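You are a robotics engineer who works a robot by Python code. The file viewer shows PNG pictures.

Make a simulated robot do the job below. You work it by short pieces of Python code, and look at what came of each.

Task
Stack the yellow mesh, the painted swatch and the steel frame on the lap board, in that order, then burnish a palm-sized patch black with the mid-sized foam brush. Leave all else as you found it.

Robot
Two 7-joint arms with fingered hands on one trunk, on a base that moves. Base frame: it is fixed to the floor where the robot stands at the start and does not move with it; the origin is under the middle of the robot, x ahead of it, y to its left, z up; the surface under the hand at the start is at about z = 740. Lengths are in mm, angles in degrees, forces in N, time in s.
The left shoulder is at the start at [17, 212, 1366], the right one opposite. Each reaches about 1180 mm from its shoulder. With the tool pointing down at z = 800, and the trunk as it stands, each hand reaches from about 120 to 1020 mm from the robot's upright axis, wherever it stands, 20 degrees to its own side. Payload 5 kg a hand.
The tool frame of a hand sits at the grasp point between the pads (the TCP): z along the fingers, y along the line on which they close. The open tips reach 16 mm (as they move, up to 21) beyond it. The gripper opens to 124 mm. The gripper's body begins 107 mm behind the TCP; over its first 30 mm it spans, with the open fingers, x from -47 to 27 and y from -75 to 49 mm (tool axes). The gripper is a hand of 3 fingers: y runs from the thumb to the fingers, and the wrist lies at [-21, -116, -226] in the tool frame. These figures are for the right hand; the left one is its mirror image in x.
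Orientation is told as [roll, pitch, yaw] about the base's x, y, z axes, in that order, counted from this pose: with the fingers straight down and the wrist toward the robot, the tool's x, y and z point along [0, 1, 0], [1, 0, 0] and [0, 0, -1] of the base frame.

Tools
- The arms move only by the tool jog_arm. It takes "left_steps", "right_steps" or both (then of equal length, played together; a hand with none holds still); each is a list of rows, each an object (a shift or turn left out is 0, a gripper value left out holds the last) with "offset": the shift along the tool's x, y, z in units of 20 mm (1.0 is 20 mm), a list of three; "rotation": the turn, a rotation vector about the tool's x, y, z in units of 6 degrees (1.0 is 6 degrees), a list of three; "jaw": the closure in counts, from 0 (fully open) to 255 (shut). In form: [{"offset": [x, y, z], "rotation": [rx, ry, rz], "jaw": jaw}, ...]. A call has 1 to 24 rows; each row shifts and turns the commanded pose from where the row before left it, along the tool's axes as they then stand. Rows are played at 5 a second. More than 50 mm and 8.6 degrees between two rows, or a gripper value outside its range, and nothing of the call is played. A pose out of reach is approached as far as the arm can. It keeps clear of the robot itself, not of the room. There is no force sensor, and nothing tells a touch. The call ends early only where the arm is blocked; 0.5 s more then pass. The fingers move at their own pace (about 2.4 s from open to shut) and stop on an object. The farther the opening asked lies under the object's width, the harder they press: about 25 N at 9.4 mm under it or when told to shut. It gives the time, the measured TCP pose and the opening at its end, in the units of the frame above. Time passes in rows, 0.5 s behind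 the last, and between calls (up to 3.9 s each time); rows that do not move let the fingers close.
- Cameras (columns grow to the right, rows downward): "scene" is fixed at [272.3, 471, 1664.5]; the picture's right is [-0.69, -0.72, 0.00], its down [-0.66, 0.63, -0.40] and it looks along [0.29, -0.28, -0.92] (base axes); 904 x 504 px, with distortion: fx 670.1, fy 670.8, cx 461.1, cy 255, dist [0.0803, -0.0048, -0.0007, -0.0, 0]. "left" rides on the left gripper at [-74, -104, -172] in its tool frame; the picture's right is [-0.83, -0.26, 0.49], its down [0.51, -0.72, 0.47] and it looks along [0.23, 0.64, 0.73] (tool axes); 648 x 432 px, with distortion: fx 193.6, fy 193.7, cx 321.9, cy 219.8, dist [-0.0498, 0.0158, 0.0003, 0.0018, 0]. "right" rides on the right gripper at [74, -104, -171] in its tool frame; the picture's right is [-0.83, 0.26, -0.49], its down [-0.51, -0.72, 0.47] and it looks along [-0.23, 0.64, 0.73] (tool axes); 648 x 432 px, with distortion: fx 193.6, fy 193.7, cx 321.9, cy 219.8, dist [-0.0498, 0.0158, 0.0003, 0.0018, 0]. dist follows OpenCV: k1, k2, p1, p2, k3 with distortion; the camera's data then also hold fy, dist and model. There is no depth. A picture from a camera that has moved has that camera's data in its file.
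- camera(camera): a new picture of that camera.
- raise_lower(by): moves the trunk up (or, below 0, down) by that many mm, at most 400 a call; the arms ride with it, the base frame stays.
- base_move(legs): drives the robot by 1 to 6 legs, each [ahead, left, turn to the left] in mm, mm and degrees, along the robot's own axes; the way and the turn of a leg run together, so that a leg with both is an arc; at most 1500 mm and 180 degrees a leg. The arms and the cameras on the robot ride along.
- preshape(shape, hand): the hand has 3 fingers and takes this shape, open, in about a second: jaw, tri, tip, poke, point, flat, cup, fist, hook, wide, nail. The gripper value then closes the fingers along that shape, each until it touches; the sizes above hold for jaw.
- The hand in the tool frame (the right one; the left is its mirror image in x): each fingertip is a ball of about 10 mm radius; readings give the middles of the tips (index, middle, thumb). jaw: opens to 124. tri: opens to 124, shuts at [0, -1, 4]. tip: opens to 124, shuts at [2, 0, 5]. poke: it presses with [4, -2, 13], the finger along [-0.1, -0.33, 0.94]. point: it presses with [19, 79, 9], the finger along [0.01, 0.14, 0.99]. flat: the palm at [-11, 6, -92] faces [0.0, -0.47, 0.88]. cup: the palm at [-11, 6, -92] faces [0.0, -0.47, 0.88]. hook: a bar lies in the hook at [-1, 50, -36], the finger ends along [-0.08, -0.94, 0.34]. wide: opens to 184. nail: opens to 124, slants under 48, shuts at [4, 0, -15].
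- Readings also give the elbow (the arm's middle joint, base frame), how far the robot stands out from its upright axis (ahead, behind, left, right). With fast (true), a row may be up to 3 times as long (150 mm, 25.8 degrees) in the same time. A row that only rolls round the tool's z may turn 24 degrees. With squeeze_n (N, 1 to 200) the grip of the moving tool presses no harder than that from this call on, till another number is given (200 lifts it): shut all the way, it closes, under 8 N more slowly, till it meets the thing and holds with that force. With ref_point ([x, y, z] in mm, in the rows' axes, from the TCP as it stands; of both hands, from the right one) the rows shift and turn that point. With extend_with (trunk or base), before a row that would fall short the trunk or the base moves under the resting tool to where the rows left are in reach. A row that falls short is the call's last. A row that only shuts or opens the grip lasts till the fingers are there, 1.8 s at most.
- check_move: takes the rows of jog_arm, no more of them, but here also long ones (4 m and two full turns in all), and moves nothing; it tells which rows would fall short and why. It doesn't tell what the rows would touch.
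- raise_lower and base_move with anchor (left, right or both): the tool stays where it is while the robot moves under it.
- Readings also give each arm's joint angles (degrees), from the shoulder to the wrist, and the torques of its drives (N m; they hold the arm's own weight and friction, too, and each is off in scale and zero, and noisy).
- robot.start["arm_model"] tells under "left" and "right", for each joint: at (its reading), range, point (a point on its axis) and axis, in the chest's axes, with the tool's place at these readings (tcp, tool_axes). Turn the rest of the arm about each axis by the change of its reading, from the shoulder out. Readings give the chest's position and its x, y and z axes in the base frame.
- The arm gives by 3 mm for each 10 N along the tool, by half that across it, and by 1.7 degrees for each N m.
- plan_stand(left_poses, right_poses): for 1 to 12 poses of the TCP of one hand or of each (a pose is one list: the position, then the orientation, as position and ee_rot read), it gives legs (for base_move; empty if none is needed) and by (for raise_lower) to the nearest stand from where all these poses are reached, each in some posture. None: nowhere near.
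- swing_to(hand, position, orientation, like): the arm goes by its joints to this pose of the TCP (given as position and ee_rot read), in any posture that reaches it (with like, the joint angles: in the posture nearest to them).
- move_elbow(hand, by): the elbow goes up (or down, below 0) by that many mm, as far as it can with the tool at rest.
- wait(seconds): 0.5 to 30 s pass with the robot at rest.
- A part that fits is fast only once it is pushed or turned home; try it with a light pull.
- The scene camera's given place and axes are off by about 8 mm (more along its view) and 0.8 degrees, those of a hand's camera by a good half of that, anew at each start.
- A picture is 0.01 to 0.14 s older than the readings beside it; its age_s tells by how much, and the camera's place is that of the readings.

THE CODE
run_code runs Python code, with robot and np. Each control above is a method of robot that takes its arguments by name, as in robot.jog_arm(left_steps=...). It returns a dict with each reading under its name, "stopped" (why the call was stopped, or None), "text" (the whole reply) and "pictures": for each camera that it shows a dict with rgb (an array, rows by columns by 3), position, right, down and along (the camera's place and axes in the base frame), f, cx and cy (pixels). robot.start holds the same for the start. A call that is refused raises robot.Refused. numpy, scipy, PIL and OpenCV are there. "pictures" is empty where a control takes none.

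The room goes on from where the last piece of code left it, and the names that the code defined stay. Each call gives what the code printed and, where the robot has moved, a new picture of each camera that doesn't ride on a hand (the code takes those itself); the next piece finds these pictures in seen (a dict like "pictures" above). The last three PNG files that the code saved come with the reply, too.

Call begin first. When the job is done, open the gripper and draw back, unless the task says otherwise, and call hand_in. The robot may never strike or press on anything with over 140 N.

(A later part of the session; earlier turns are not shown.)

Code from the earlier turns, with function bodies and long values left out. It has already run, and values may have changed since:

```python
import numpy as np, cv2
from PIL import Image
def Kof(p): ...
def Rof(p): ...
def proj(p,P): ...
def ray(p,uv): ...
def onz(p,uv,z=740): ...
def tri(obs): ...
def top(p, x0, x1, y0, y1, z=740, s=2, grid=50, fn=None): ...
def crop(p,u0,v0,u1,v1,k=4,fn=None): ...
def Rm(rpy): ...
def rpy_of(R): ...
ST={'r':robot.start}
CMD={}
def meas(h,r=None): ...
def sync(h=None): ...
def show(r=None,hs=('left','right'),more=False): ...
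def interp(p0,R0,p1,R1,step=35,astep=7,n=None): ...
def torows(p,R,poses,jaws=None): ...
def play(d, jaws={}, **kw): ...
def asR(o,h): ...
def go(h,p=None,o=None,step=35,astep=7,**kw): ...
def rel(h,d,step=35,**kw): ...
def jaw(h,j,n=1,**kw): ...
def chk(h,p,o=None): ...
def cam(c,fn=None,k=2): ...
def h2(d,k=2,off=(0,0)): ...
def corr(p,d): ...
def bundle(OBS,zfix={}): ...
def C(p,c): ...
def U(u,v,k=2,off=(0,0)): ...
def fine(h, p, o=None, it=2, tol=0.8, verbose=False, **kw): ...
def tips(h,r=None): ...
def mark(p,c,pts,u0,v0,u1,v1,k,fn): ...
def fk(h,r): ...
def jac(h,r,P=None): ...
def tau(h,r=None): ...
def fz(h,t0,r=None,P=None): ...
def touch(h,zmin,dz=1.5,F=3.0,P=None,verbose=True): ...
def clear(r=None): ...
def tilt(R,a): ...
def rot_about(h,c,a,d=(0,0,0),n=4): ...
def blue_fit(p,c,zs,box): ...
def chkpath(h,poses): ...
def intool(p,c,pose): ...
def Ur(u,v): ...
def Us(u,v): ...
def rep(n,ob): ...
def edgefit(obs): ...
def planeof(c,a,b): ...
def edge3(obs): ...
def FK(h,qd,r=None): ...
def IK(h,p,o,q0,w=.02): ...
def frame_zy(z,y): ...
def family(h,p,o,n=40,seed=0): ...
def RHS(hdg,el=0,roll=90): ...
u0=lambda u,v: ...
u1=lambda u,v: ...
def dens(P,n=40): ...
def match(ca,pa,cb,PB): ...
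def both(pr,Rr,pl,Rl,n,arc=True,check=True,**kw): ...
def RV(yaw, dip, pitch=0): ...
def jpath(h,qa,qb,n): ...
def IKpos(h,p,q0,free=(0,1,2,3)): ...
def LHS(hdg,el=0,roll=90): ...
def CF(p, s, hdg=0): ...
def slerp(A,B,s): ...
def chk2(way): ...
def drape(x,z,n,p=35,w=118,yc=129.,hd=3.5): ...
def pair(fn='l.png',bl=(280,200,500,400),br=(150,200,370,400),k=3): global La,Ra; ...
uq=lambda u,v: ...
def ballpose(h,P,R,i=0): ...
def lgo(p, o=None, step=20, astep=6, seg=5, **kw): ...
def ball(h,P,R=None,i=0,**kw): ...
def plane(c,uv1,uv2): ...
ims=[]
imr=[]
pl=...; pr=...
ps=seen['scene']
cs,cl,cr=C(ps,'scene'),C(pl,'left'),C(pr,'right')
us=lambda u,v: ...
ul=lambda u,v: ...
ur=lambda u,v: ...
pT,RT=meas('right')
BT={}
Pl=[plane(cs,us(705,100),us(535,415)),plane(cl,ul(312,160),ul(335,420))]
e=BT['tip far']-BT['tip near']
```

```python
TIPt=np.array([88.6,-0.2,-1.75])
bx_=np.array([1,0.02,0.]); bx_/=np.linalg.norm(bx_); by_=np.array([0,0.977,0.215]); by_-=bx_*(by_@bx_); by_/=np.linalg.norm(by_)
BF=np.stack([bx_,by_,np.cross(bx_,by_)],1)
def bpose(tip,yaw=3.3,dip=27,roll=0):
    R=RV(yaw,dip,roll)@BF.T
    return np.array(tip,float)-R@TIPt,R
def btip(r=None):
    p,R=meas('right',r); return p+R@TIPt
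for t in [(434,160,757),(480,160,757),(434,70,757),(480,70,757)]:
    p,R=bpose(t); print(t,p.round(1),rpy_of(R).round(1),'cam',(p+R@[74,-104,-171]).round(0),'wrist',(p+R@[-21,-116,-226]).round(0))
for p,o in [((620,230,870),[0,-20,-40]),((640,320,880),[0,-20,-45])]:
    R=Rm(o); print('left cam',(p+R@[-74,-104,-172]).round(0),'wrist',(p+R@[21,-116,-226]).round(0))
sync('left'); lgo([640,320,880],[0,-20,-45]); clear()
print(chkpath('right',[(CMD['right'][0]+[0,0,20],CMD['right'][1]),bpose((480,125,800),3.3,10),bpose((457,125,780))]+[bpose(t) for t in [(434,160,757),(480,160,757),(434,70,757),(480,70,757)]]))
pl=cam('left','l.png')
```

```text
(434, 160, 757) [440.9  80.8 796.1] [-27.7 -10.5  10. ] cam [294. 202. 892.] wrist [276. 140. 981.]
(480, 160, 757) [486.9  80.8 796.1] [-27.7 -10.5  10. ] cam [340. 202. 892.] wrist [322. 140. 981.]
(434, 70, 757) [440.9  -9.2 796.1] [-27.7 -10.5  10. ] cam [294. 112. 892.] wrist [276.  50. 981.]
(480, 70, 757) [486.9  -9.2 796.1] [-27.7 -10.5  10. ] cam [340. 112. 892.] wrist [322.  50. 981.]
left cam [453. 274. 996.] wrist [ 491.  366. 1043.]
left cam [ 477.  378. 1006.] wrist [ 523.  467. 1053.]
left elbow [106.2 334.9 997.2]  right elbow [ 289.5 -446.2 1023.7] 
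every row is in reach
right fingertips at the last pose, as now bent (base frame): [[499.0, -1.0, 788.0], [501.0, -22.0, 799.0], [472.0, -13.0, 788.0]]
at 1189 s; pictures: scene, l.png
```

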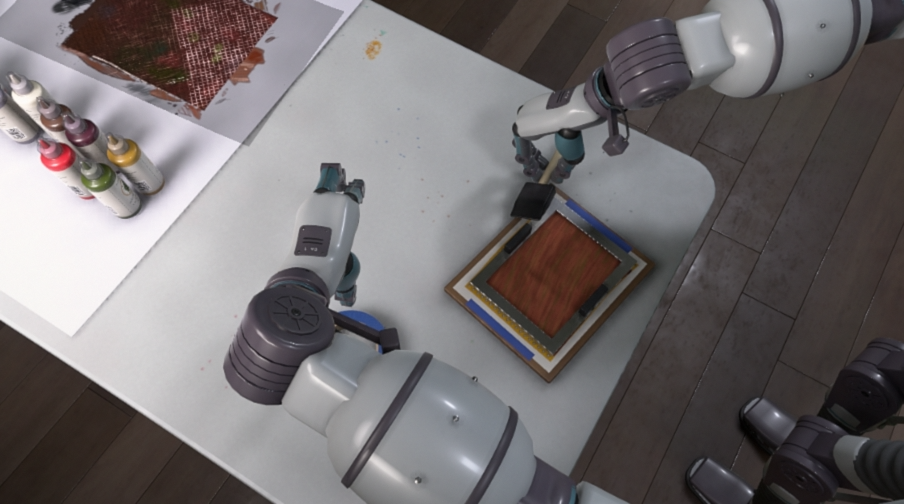

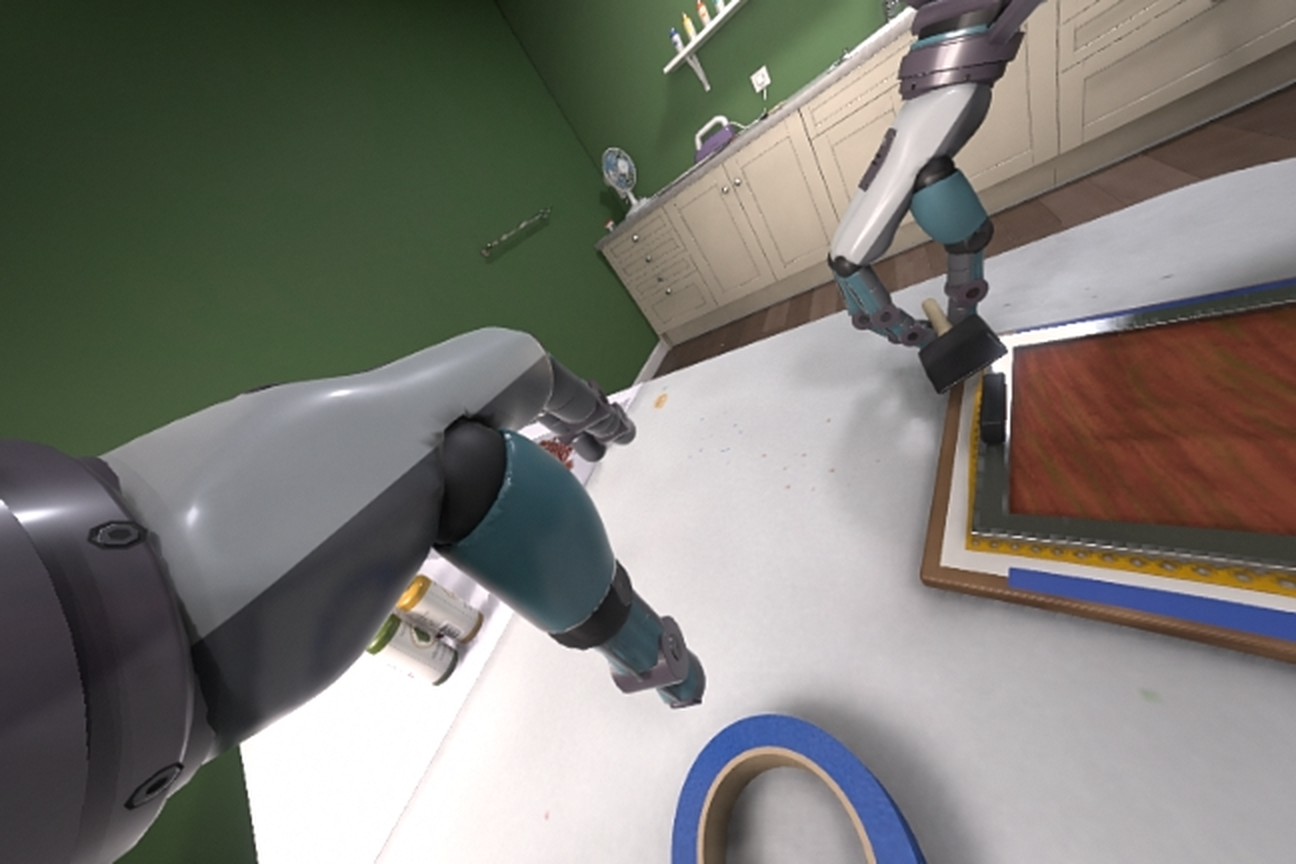

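```python
sync('right')
rel('right',[0,0,28],step=10)
p,R=bpose((490,120,803),3.3,5); go('right',p,R,step=12,astep=3.5); show(hs=('right',))
p,R=bpose((457,125,780)); go('right',p,R,step=10,astep=3.5); show(hs=('right',),more=True); print(btip().round(1))
lgo([600,320,880],[0,-20,-55]); clear()
pl=cam('left','l.png'); pr=cam('right','r.png')
```

```text
right [495.3, 31.9, 812.3] [-5.2, -12.5, 5.4] w 5.7 jaw err [-2.1 -0.   2.9]
right [461.6, 45.8, 818.8] [-27.7, -10.6, 10.2] w 5.7 jaw err [-2.3  0.  -0.3]
   q [53.8, 0.7, -87.5, 93.7, -12.1, -106.1, 62.7] tau [36.41, -19.39, 11.3, 11.08, -2.19, -0.34, -0.18] elb [272.1, -338.9, 1000.6] tips [[8.2, 12.2, 4.8], [-15.9, 12.0, 4.8], [-0.1, -15.5, 4.0]]
[454.5 125.1 779.8]
left elbow [  90.1  348.7 1002.7]  right elbow [ 274.  -337.4  999.5]
at 1198 s; pictures: scene, l.png, r.png
```

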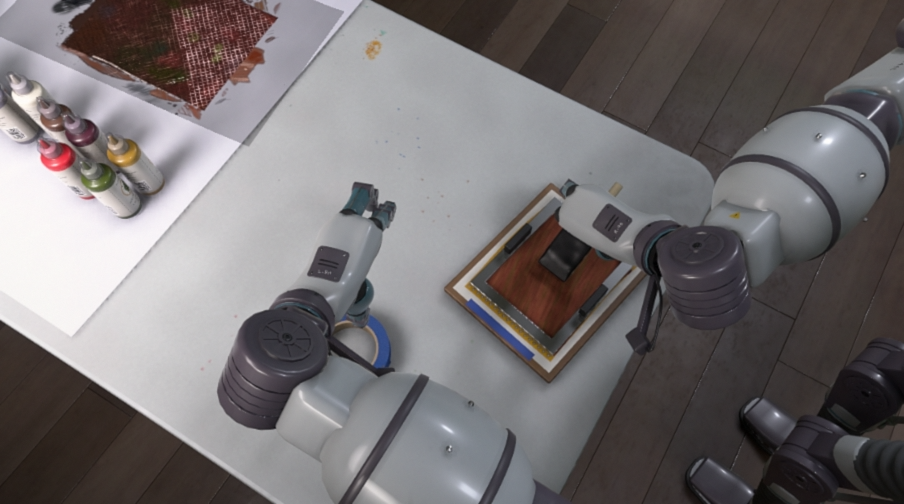

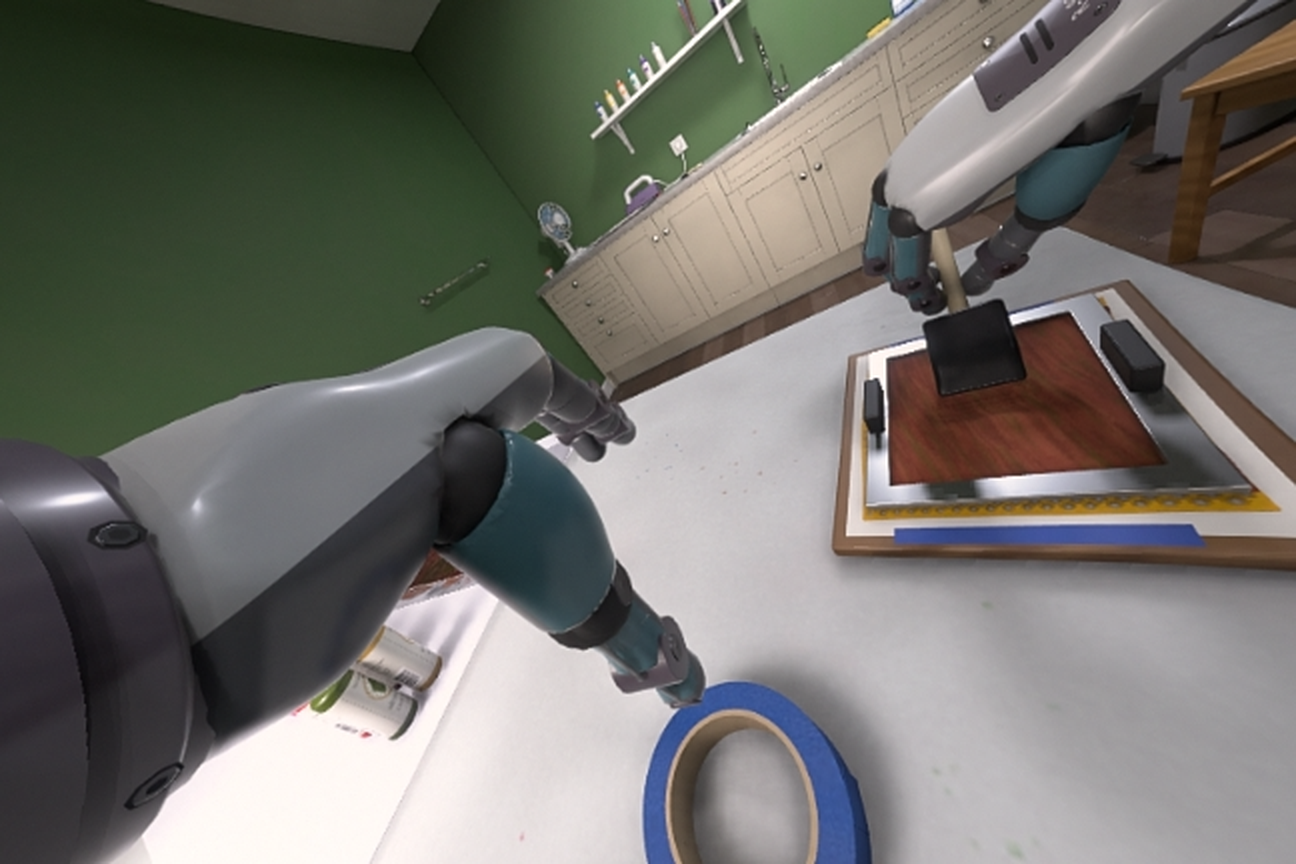

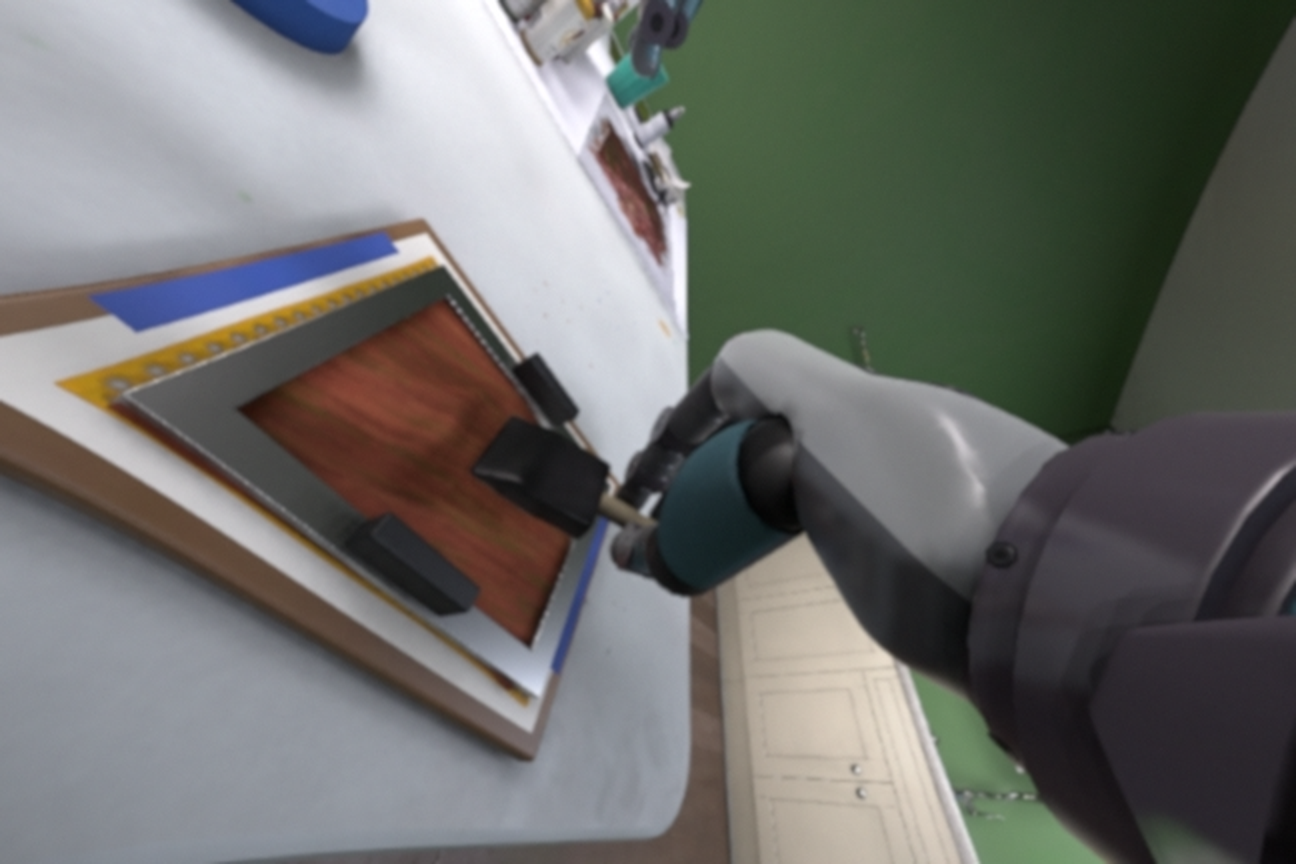

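```python
def corners(r=None):
    p,R=meas('right',r); return np.array([p+R@BT['tip far'],p+R@BT['tip near']])
def snapR(k=4):
    pr=cam('right'); im=np.array(crop(pr,220,195,330,280,k))
    for u in proj(C(pr,'right'),corners()):
        q=((u-np.array([220,195])+.5)*k-.5); cv2.circle(im,(int(q[0]),int(q[1])),2,(0,255,255),-1)
    return im
def snapL(box=(430,130,600,260),k=4):
    pl=cam('left'); im=np.array(crop(pl,*box,k))
    for u in proj(C(pl,'left'),corners()):
        q=((u-np.array(box[:2])+.5)*k-.5); cv2.circle(im,(int(q[0]),int(q[1])),2,(0,255,255),-1)
    return im
p,R=bpose((457,152,768)); go('right',p,R,step=10); print(btip().round(1),corners().round(1))
A=[snapR()];B=[snapL(k=3)]
for i in range(5):
    rel('right',[0,0,-2.2]); print(btip().round(1),corners()[:,2].round(1),ST['r']['right_width'],ST['r']['right_fingertips'])
    A.append(snapR());B.append(snapL(k=3))
Image.fromarray(np.vstack([np.hstack(A[:3]),np.hstack(A[3:])])).save('a.png')
Image.fromarray(np.vstack([np.hstack(B[:3]),np.hstack(B[3:])])).save('b.png')
```

```text
[456.  151.1 768.6] [[478.9 152.9 768.3]
 [433.1 149.3 769. ]]
[456.5 150.5 764.9] [764.6 765.3] 5.7 [[8.2, 12.2, 4.8], [-15.9, 12.0, 4.8], [-0.1, -15.5, 4.0]]
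[456.2 150.9 764. ] [763.8 764.4] 5.7 [[8.2, 12.2, 4.8], [-15.9, 12.0, 4.8], [-0.1, -15.5, 4.0]]
[457.  151.  761.6] [761.3 762. ] 5.7 [[8.2, 12.2, 4.8], [-15.9, 12.0, 4.8], [-0.1, -15.5, 4.0]]
[454.4 151.2 759.4] [759.2 759.8] 5.7 [[8.2, 12.2, 4.8], [-15.1, 13.2, 4.9], [-0.1, -15.5, 4.0]]
[455.3 151.4 757.6] [757.4 758. ] 5.7 [[8.2, 12.2, 4.8], [-15.1, 13.2, 4.9], [-0.1, -15.5, 4.0]]
at 1207 s; pictures: scene, a.png, b.png
```

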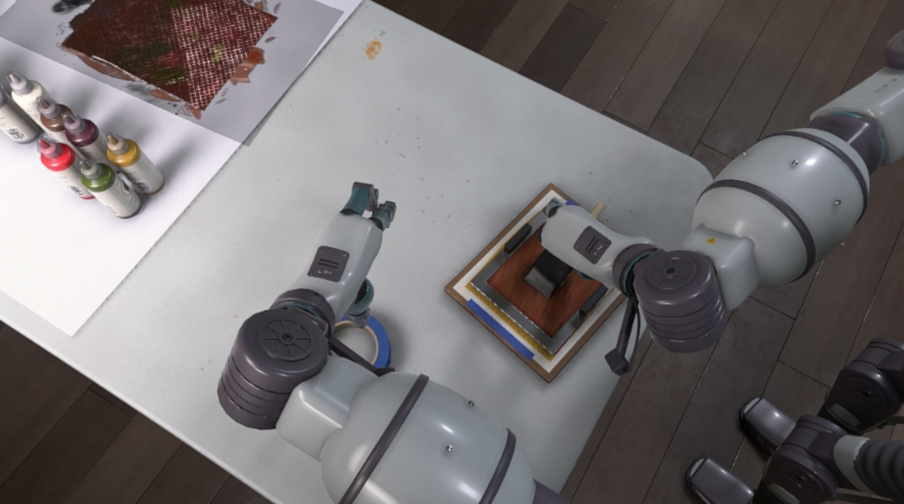

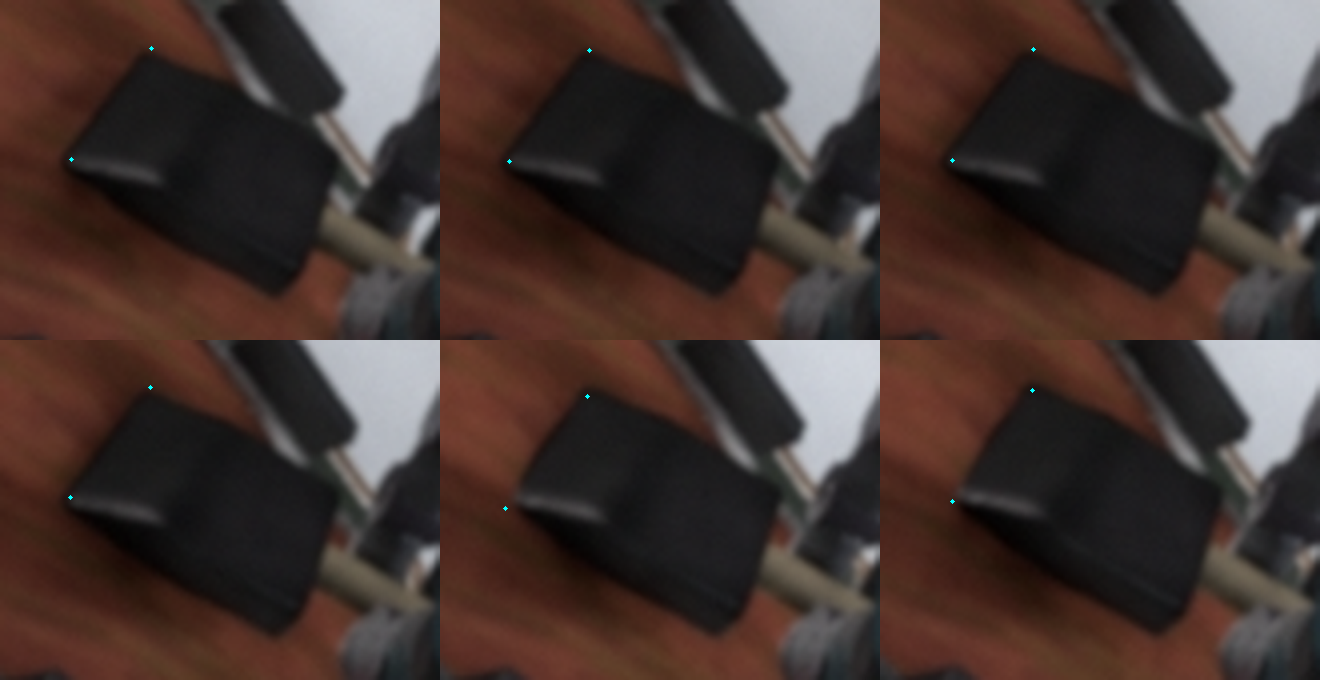

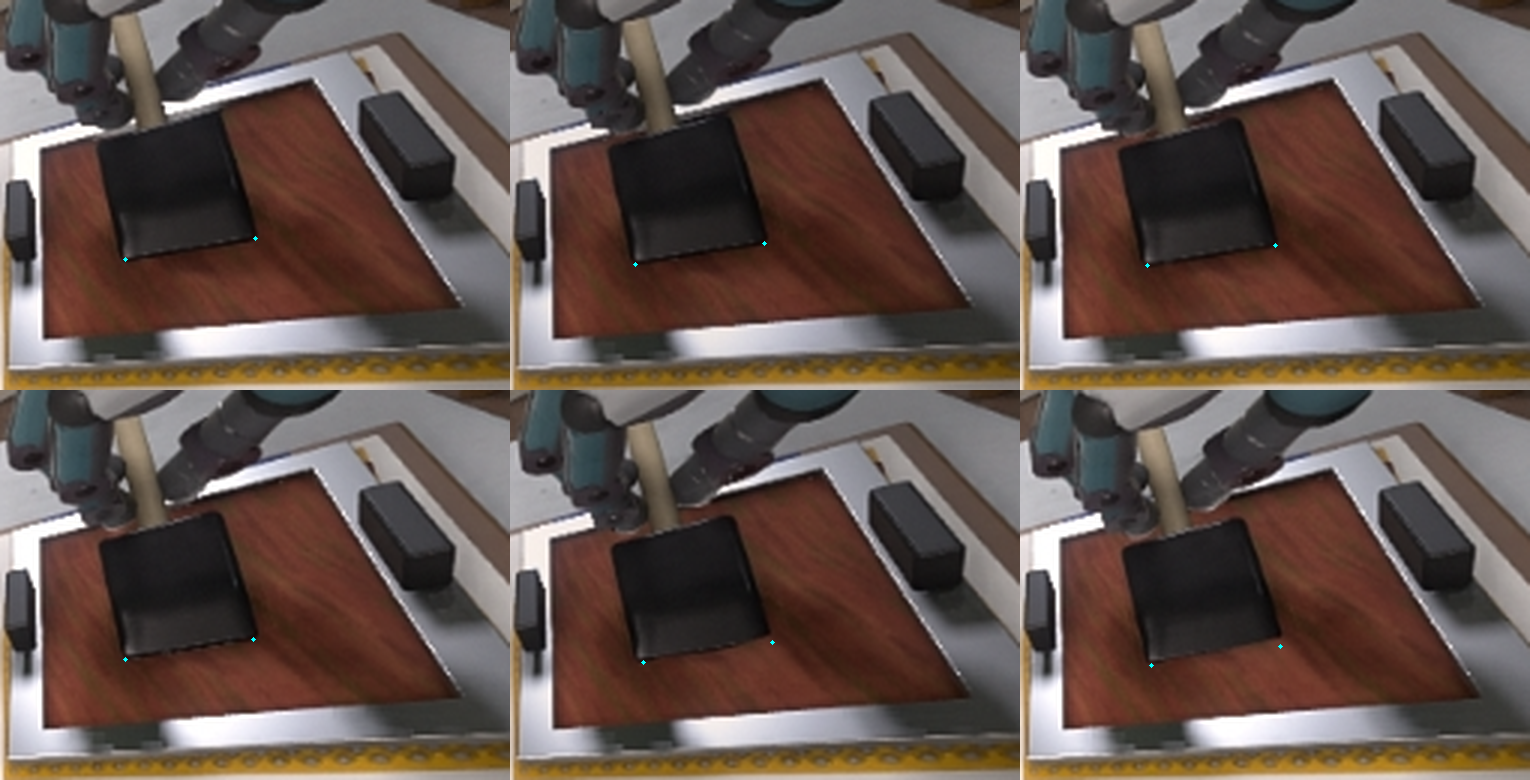

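```python
ey=np.array([-np.sin(np.radians(3.3)),np.cos(np.radians(3.3)),0]); ex=np.array([ey[1],-ey[0],0])
rel('right',-ey*30,step=6); print(btip().round(1),ST['r']['right_width'],ST['r']['right_fingertips']); a1=snapL(k=4); r1=snapR(6)
rel('right',-ey*30,step=6); print(btip().round(1),ST['r']['right_width'],ST['r']['right_fingertips']); a2=snapL(k=4); r2=snapR(6)
Image.fromarray(np.hstack([a1,a2])).save('a.png'); Image.fromarray(np.hstack([r1,r2])).save('b.png')
```

```text
[457.1 123.1 758.1] 5.7 [[8.2, 12.2, 4.8], [-15.1, 13.2, 4.9], [-0.1, -15.5, 4.0]]
[459.3  92.  757.9] 5.7 [[8.2, 12.2, 4.8], [-15.1, 13.2, 4.9], [-0.1, -15.5, 4.0]]
at 1212 s; pictures: scene, a.png, b.png
```

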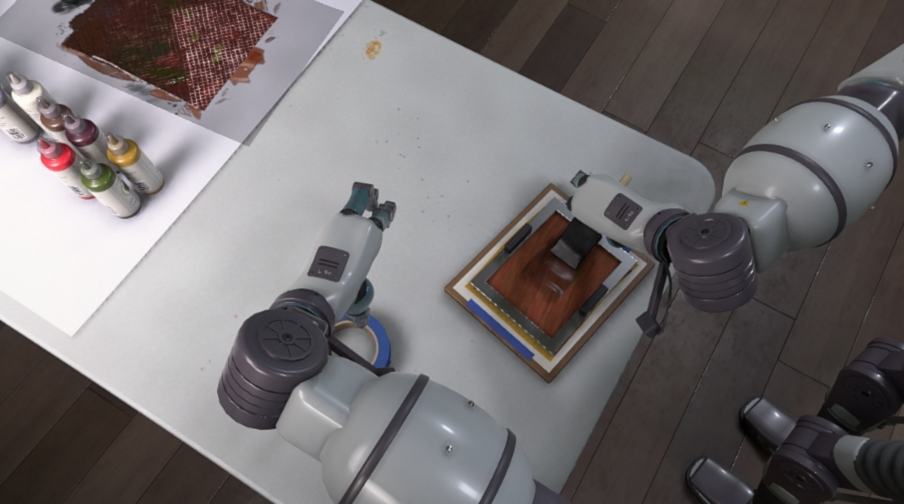

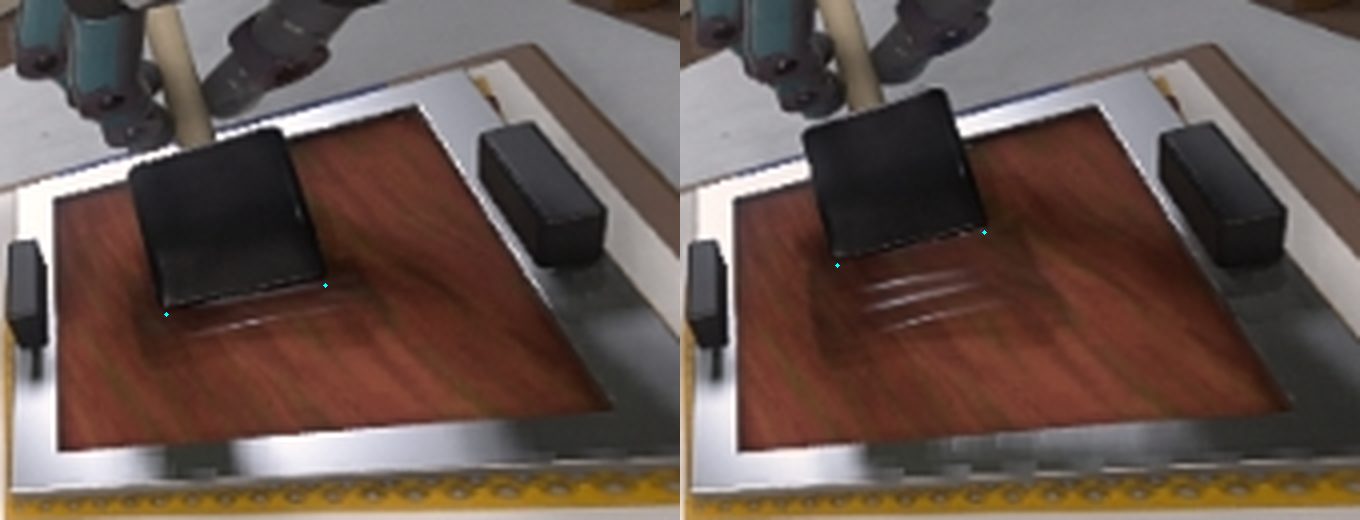

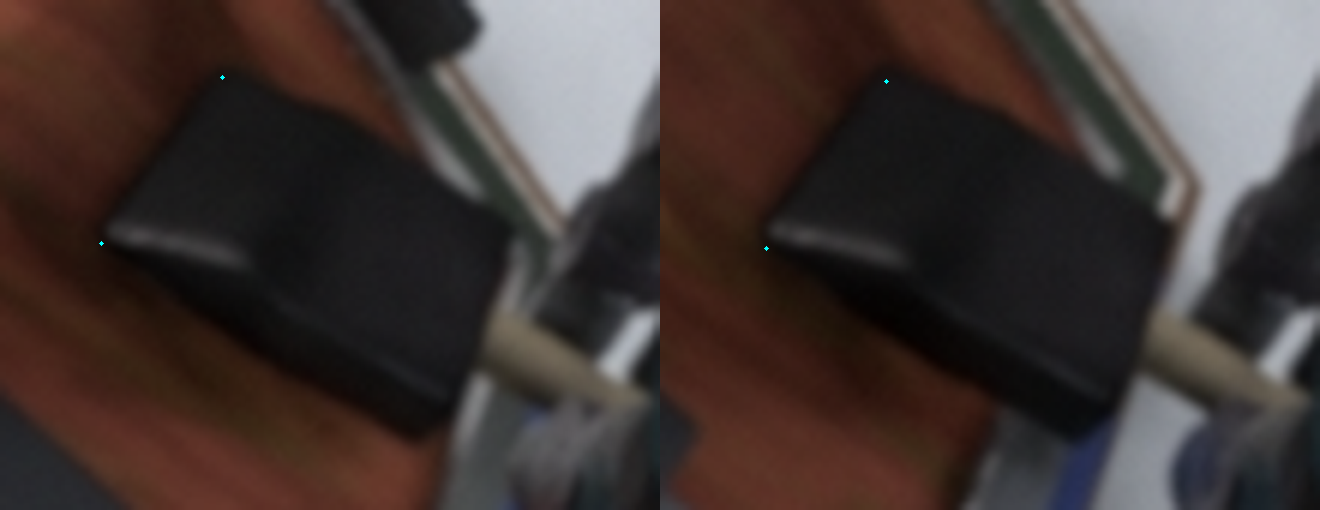

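```python
PL0=pl  # before painting, same left pose
PL1=cam('left'); ps=seen['scene']
m0=top(C(PL0,'left'),380,540,20,210,z=759,s=4,grid=20); m1=top(C(PL1,'left'),380,540,20,210,z=759,s=4,grid=20)
Image.fromarray(np.hstack([m0,m1])).save('a.png')
g0=top(C(PL0,'left'),380,540,20,210,z=759,s=4,grid=0).astype(float); g1=top(C(PL1,'left'),380,540,20,210,z=759,s=4,grid=0).astype(float)
ra=cv2.GaussianBlur(g1[...,0],(0,0),3)/cv2.GaussianBlur(g0[...,0]+1,(0,0),3)
Image.fromarray(np.clip((ra-.4)/.8*255,0,255).astype(np.uint8)).save('b.png')
for yy in (170,160,150,140): print(yy,[round(ra[int((540-xx)*4),int((210-yy)*4)],2) for xx in range(410,511,10)])
top(C(ps,'scene'),380,540,20,210,z=759,s=4,grid=20,fn='c.png');
```

```text
170 [np.float64(1.18), np.float64(1.06), np.float64(0.95), np.float64(0.95), np.float64(0.94), np.float64(0.95), np.float64(0.92), np.float64(0.94), np.float64(0.99), np.float64(0.97), np.float64(0.95)]
160 [np.float64(1.22), np.float64(1.19), np.float64(1.01), np.float64(0.98), np.float64(0.94), np.float64(0.96), np.float64(0.95), np.float64(0.96), np.float64(0.95), np.float64(0.92), np.float64(0.98)]
150 [np.float64(1.26), np.float64(1.23), np.float64(0.92), np.float64(1.01), np.float64(0.97), np.float64(0.96), np.float64(0.85), np.float64(0.85), np.float64(0.95), np.float64(0.93), np.float64(0.97)]
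140 [np.float64(1.29), np.float64(1.28), np.float64(0.92), np.float64(0.85), np.float64(0.83), np.float64(0.81), np.float64(0.79), np.float64(0.75), np.float64(0.85), np.float64(0.9), np.float64(0.95)]
at 1214 s; pictures: a.png, b.png, c.png
```

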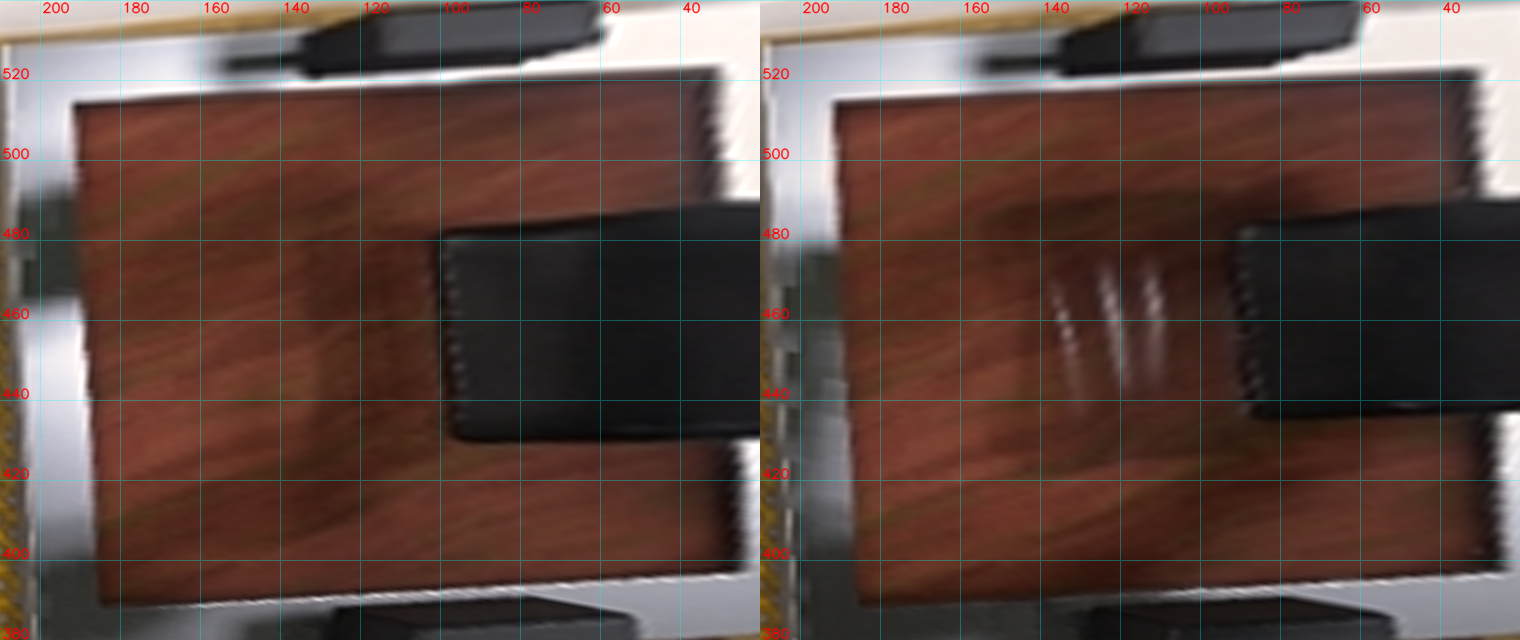

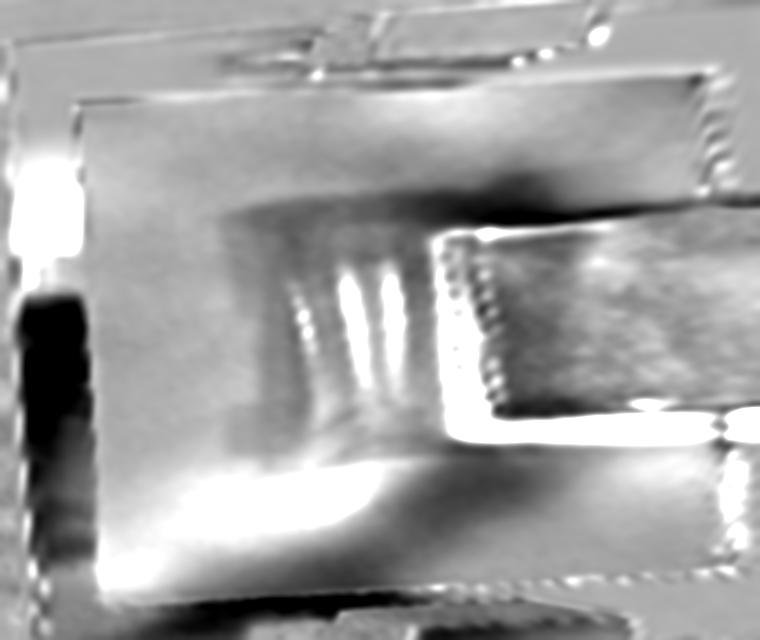

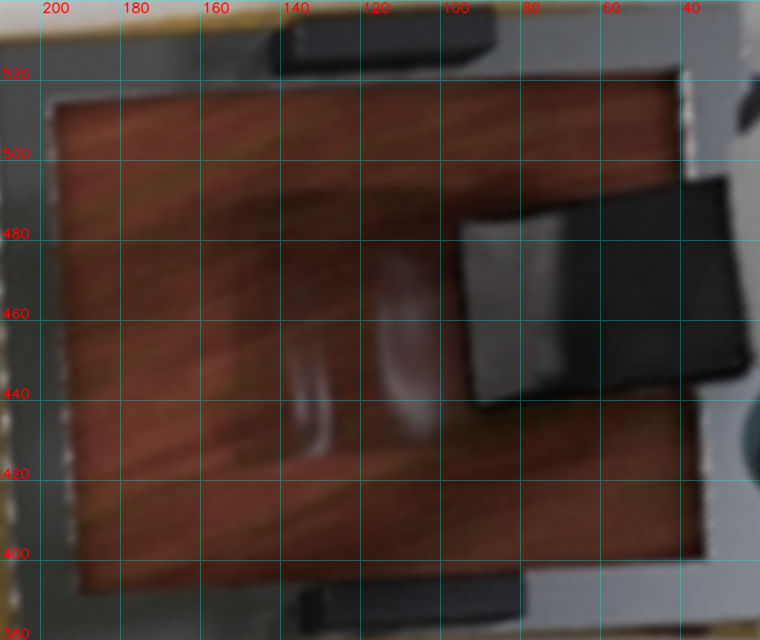

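```python
WCx=np.array([457.5,115,0.])
def wp(a,b,z): return WCx+ex*a+ey*b+[0,0,z]
def rub(way,step=12,dip=27,roll=0,**kw):
    P=[];cur=CMD['right']
    for w in way:
        p,R=bpose(wp(*w),3.3,dip,roll); s=interp(*cur,p,R,step,4); P+=s; cur=s[-1]
    for i in range(0,len(P),24):
        r=play({'right':P[i:i+24]},**kw)
        if r['stopped'] or r['right_width']<3.5: print('CHECK',r['right_width']); break
    print(r['clock'],len(P),'rows tip',btip().round(1),r['right_width'],r['right_fingertips'])
    return r
rub([(0,-35,757),(0,40,757)],step=8); a1=snapL(k=4); r1=snapR(6)
rub([(0,-35,757),(0,40,757),(0,-35,757)],step=10); a2=snapL(k=4); r2=snapR(6)
Image.fromarray(np.hstack([a1,a2])).save('a.png'); Image.fromarray(np.hstack([r1,r2])).save('b.png')
```

```text
1219.1 12 rows tip [455.2 156.7 758.1] 5.6 [[8.2, 12.2, 4.8], [-15.1, 13.2, 4.9], [-0.1, -15.5, 4.0]]
1224.7 24 rows tip [458.   80.1 756. ] 5.6 [[8.2, 12.2, 4.8], [-15.1, 13.2, 4.9], [0.7, -15.9, 4.1]]
at 1225 s; pictures: scene, a.png, b.png
```

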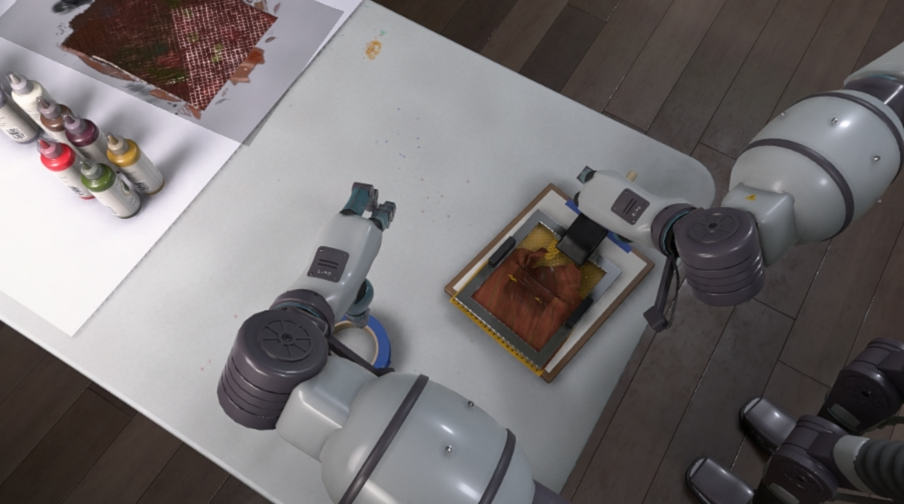

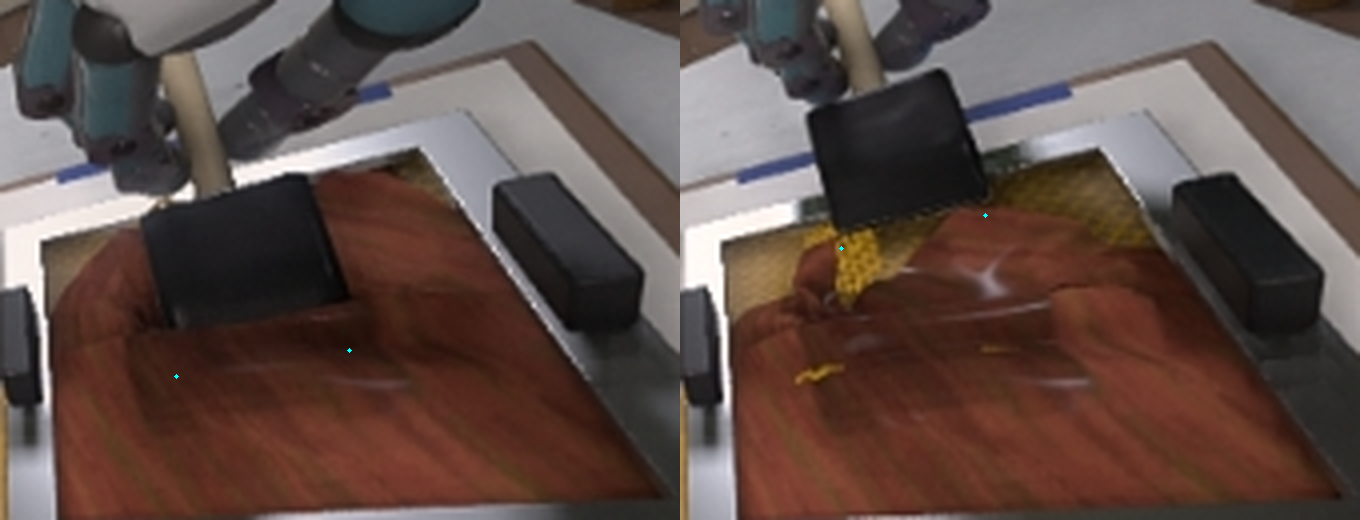

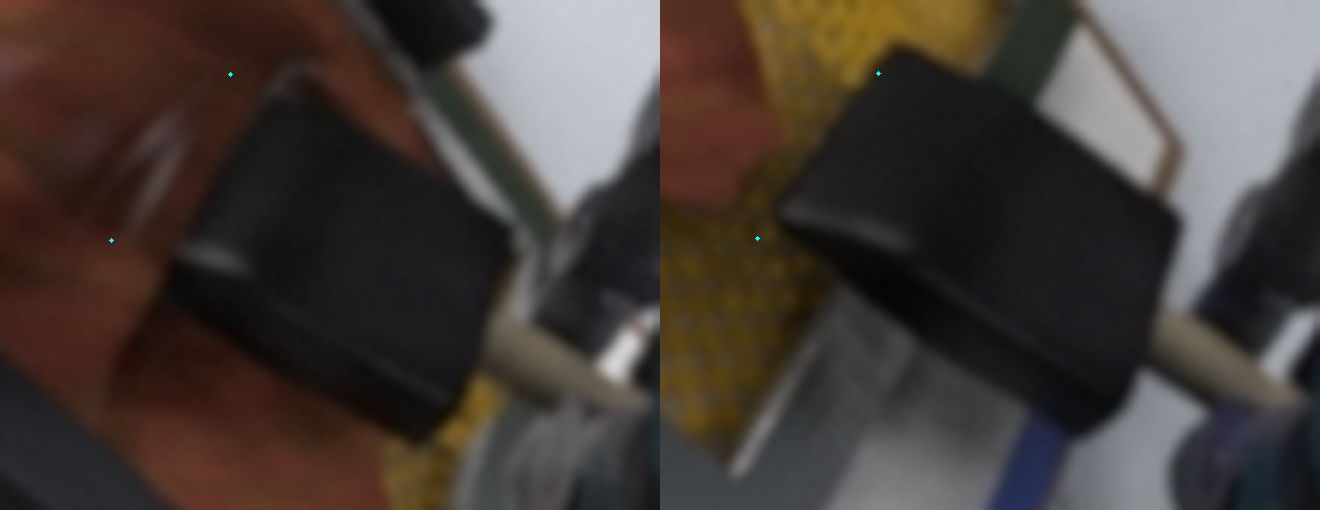

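```python
rel('right',[0,0,12],step=4); a1=snapL(k=4)
rel('right',[0,-15,18],step=6); a2=snapL(k=4)
Image.fromarray(np.hstack([a1,a2])).save('a.png')
show(hs=('right',),more=True)
ps=cam('scene'); top(C(ps,'scene'),330,590,-30,270,z=757,s=4,grid=20,fn='b.png');
pr=cam('right','r.png')
```

```text
right [465.9, -15.8, 825.1] [-27.6, -10.4, 9.9] w 5.2 jaw err [-0.5 -1.6 -1. ]
   q [54.0, 7.9, -86.6, 101.0, -11.7, -106.3, 61.9] tau [35.95, -15.21, 10.91, 10.45, -2.07, -0.49, -0.34] elb [275.7, -398.8, 1000.0] tips [[8.9, 11.2, 5.7], [-15.1, 13.2, 4.9], [-0.3, -16.2, 4.3]]
at 1231 s; pictures: scene, a.png, b.png, r.png
```

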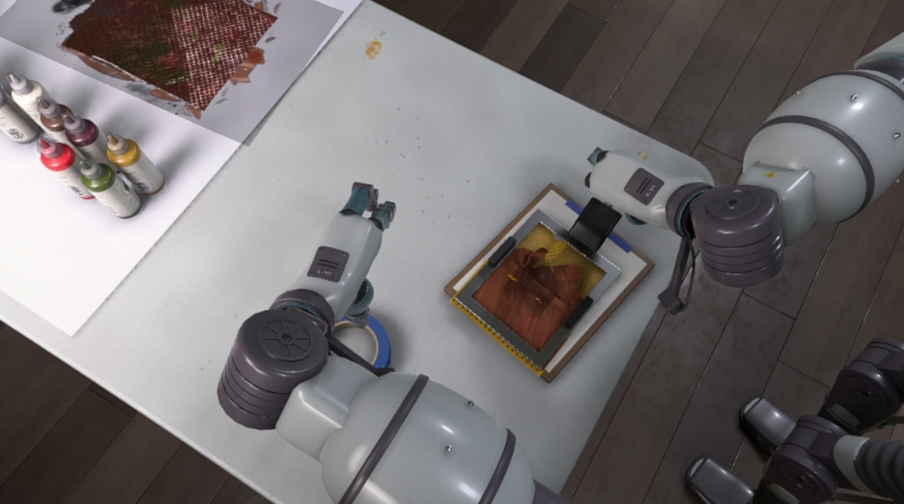

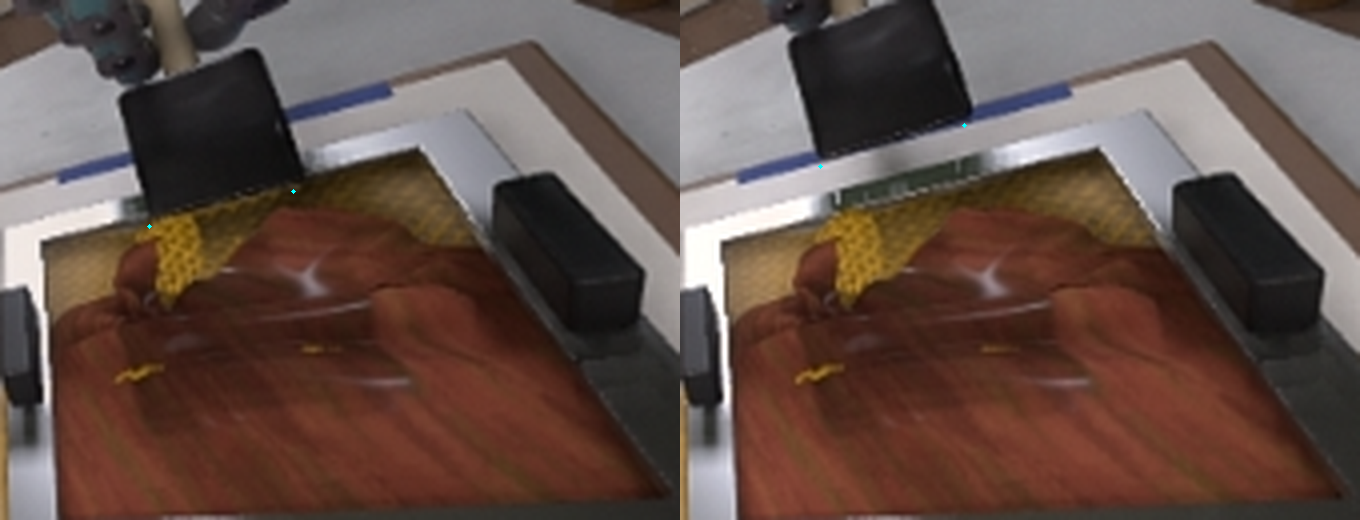

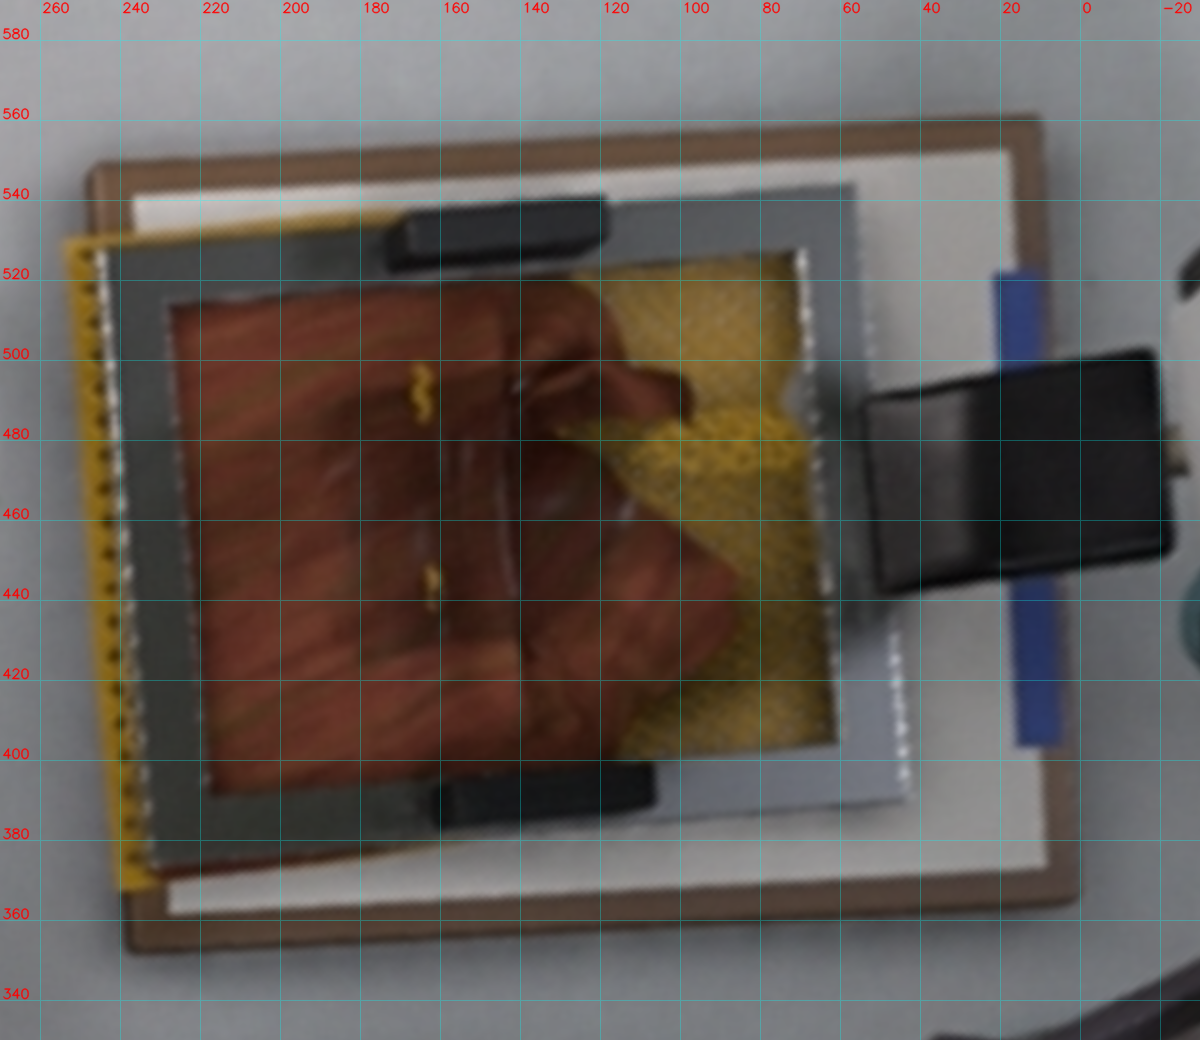

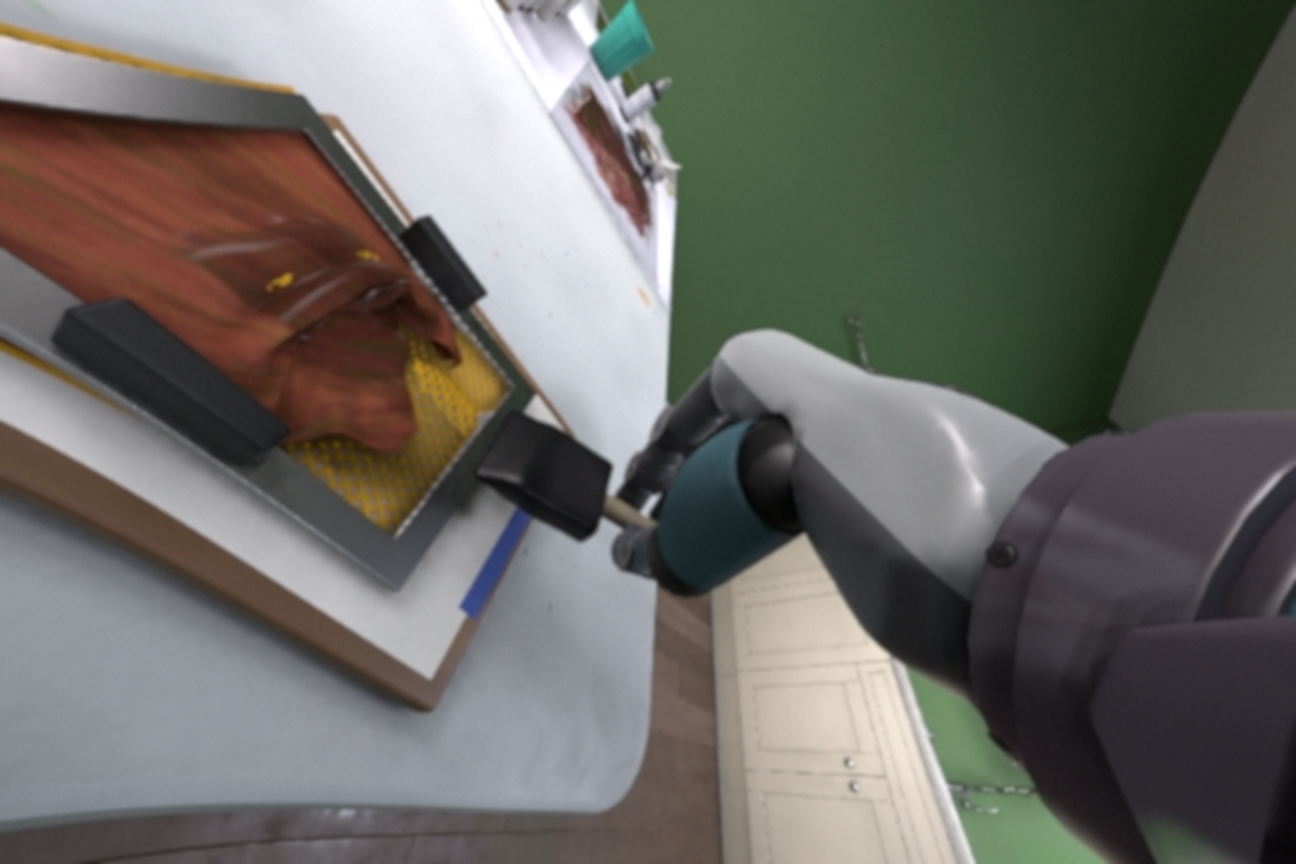

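```python
import linecache
fn=go.__code__.co_filename; print(fn, rub.__code__.co_filename)
ks=[k for k in linecache.cache if k[:4]==fn[:4]]; print(len(ks),ks[:3],ks[-3:])
```

```text
code3 code192
195 ['code0', 'code1', 'code2'] ['code192', 'code193', 'code194']
at 1231 s; pictures: none, as the robot has not moved
```

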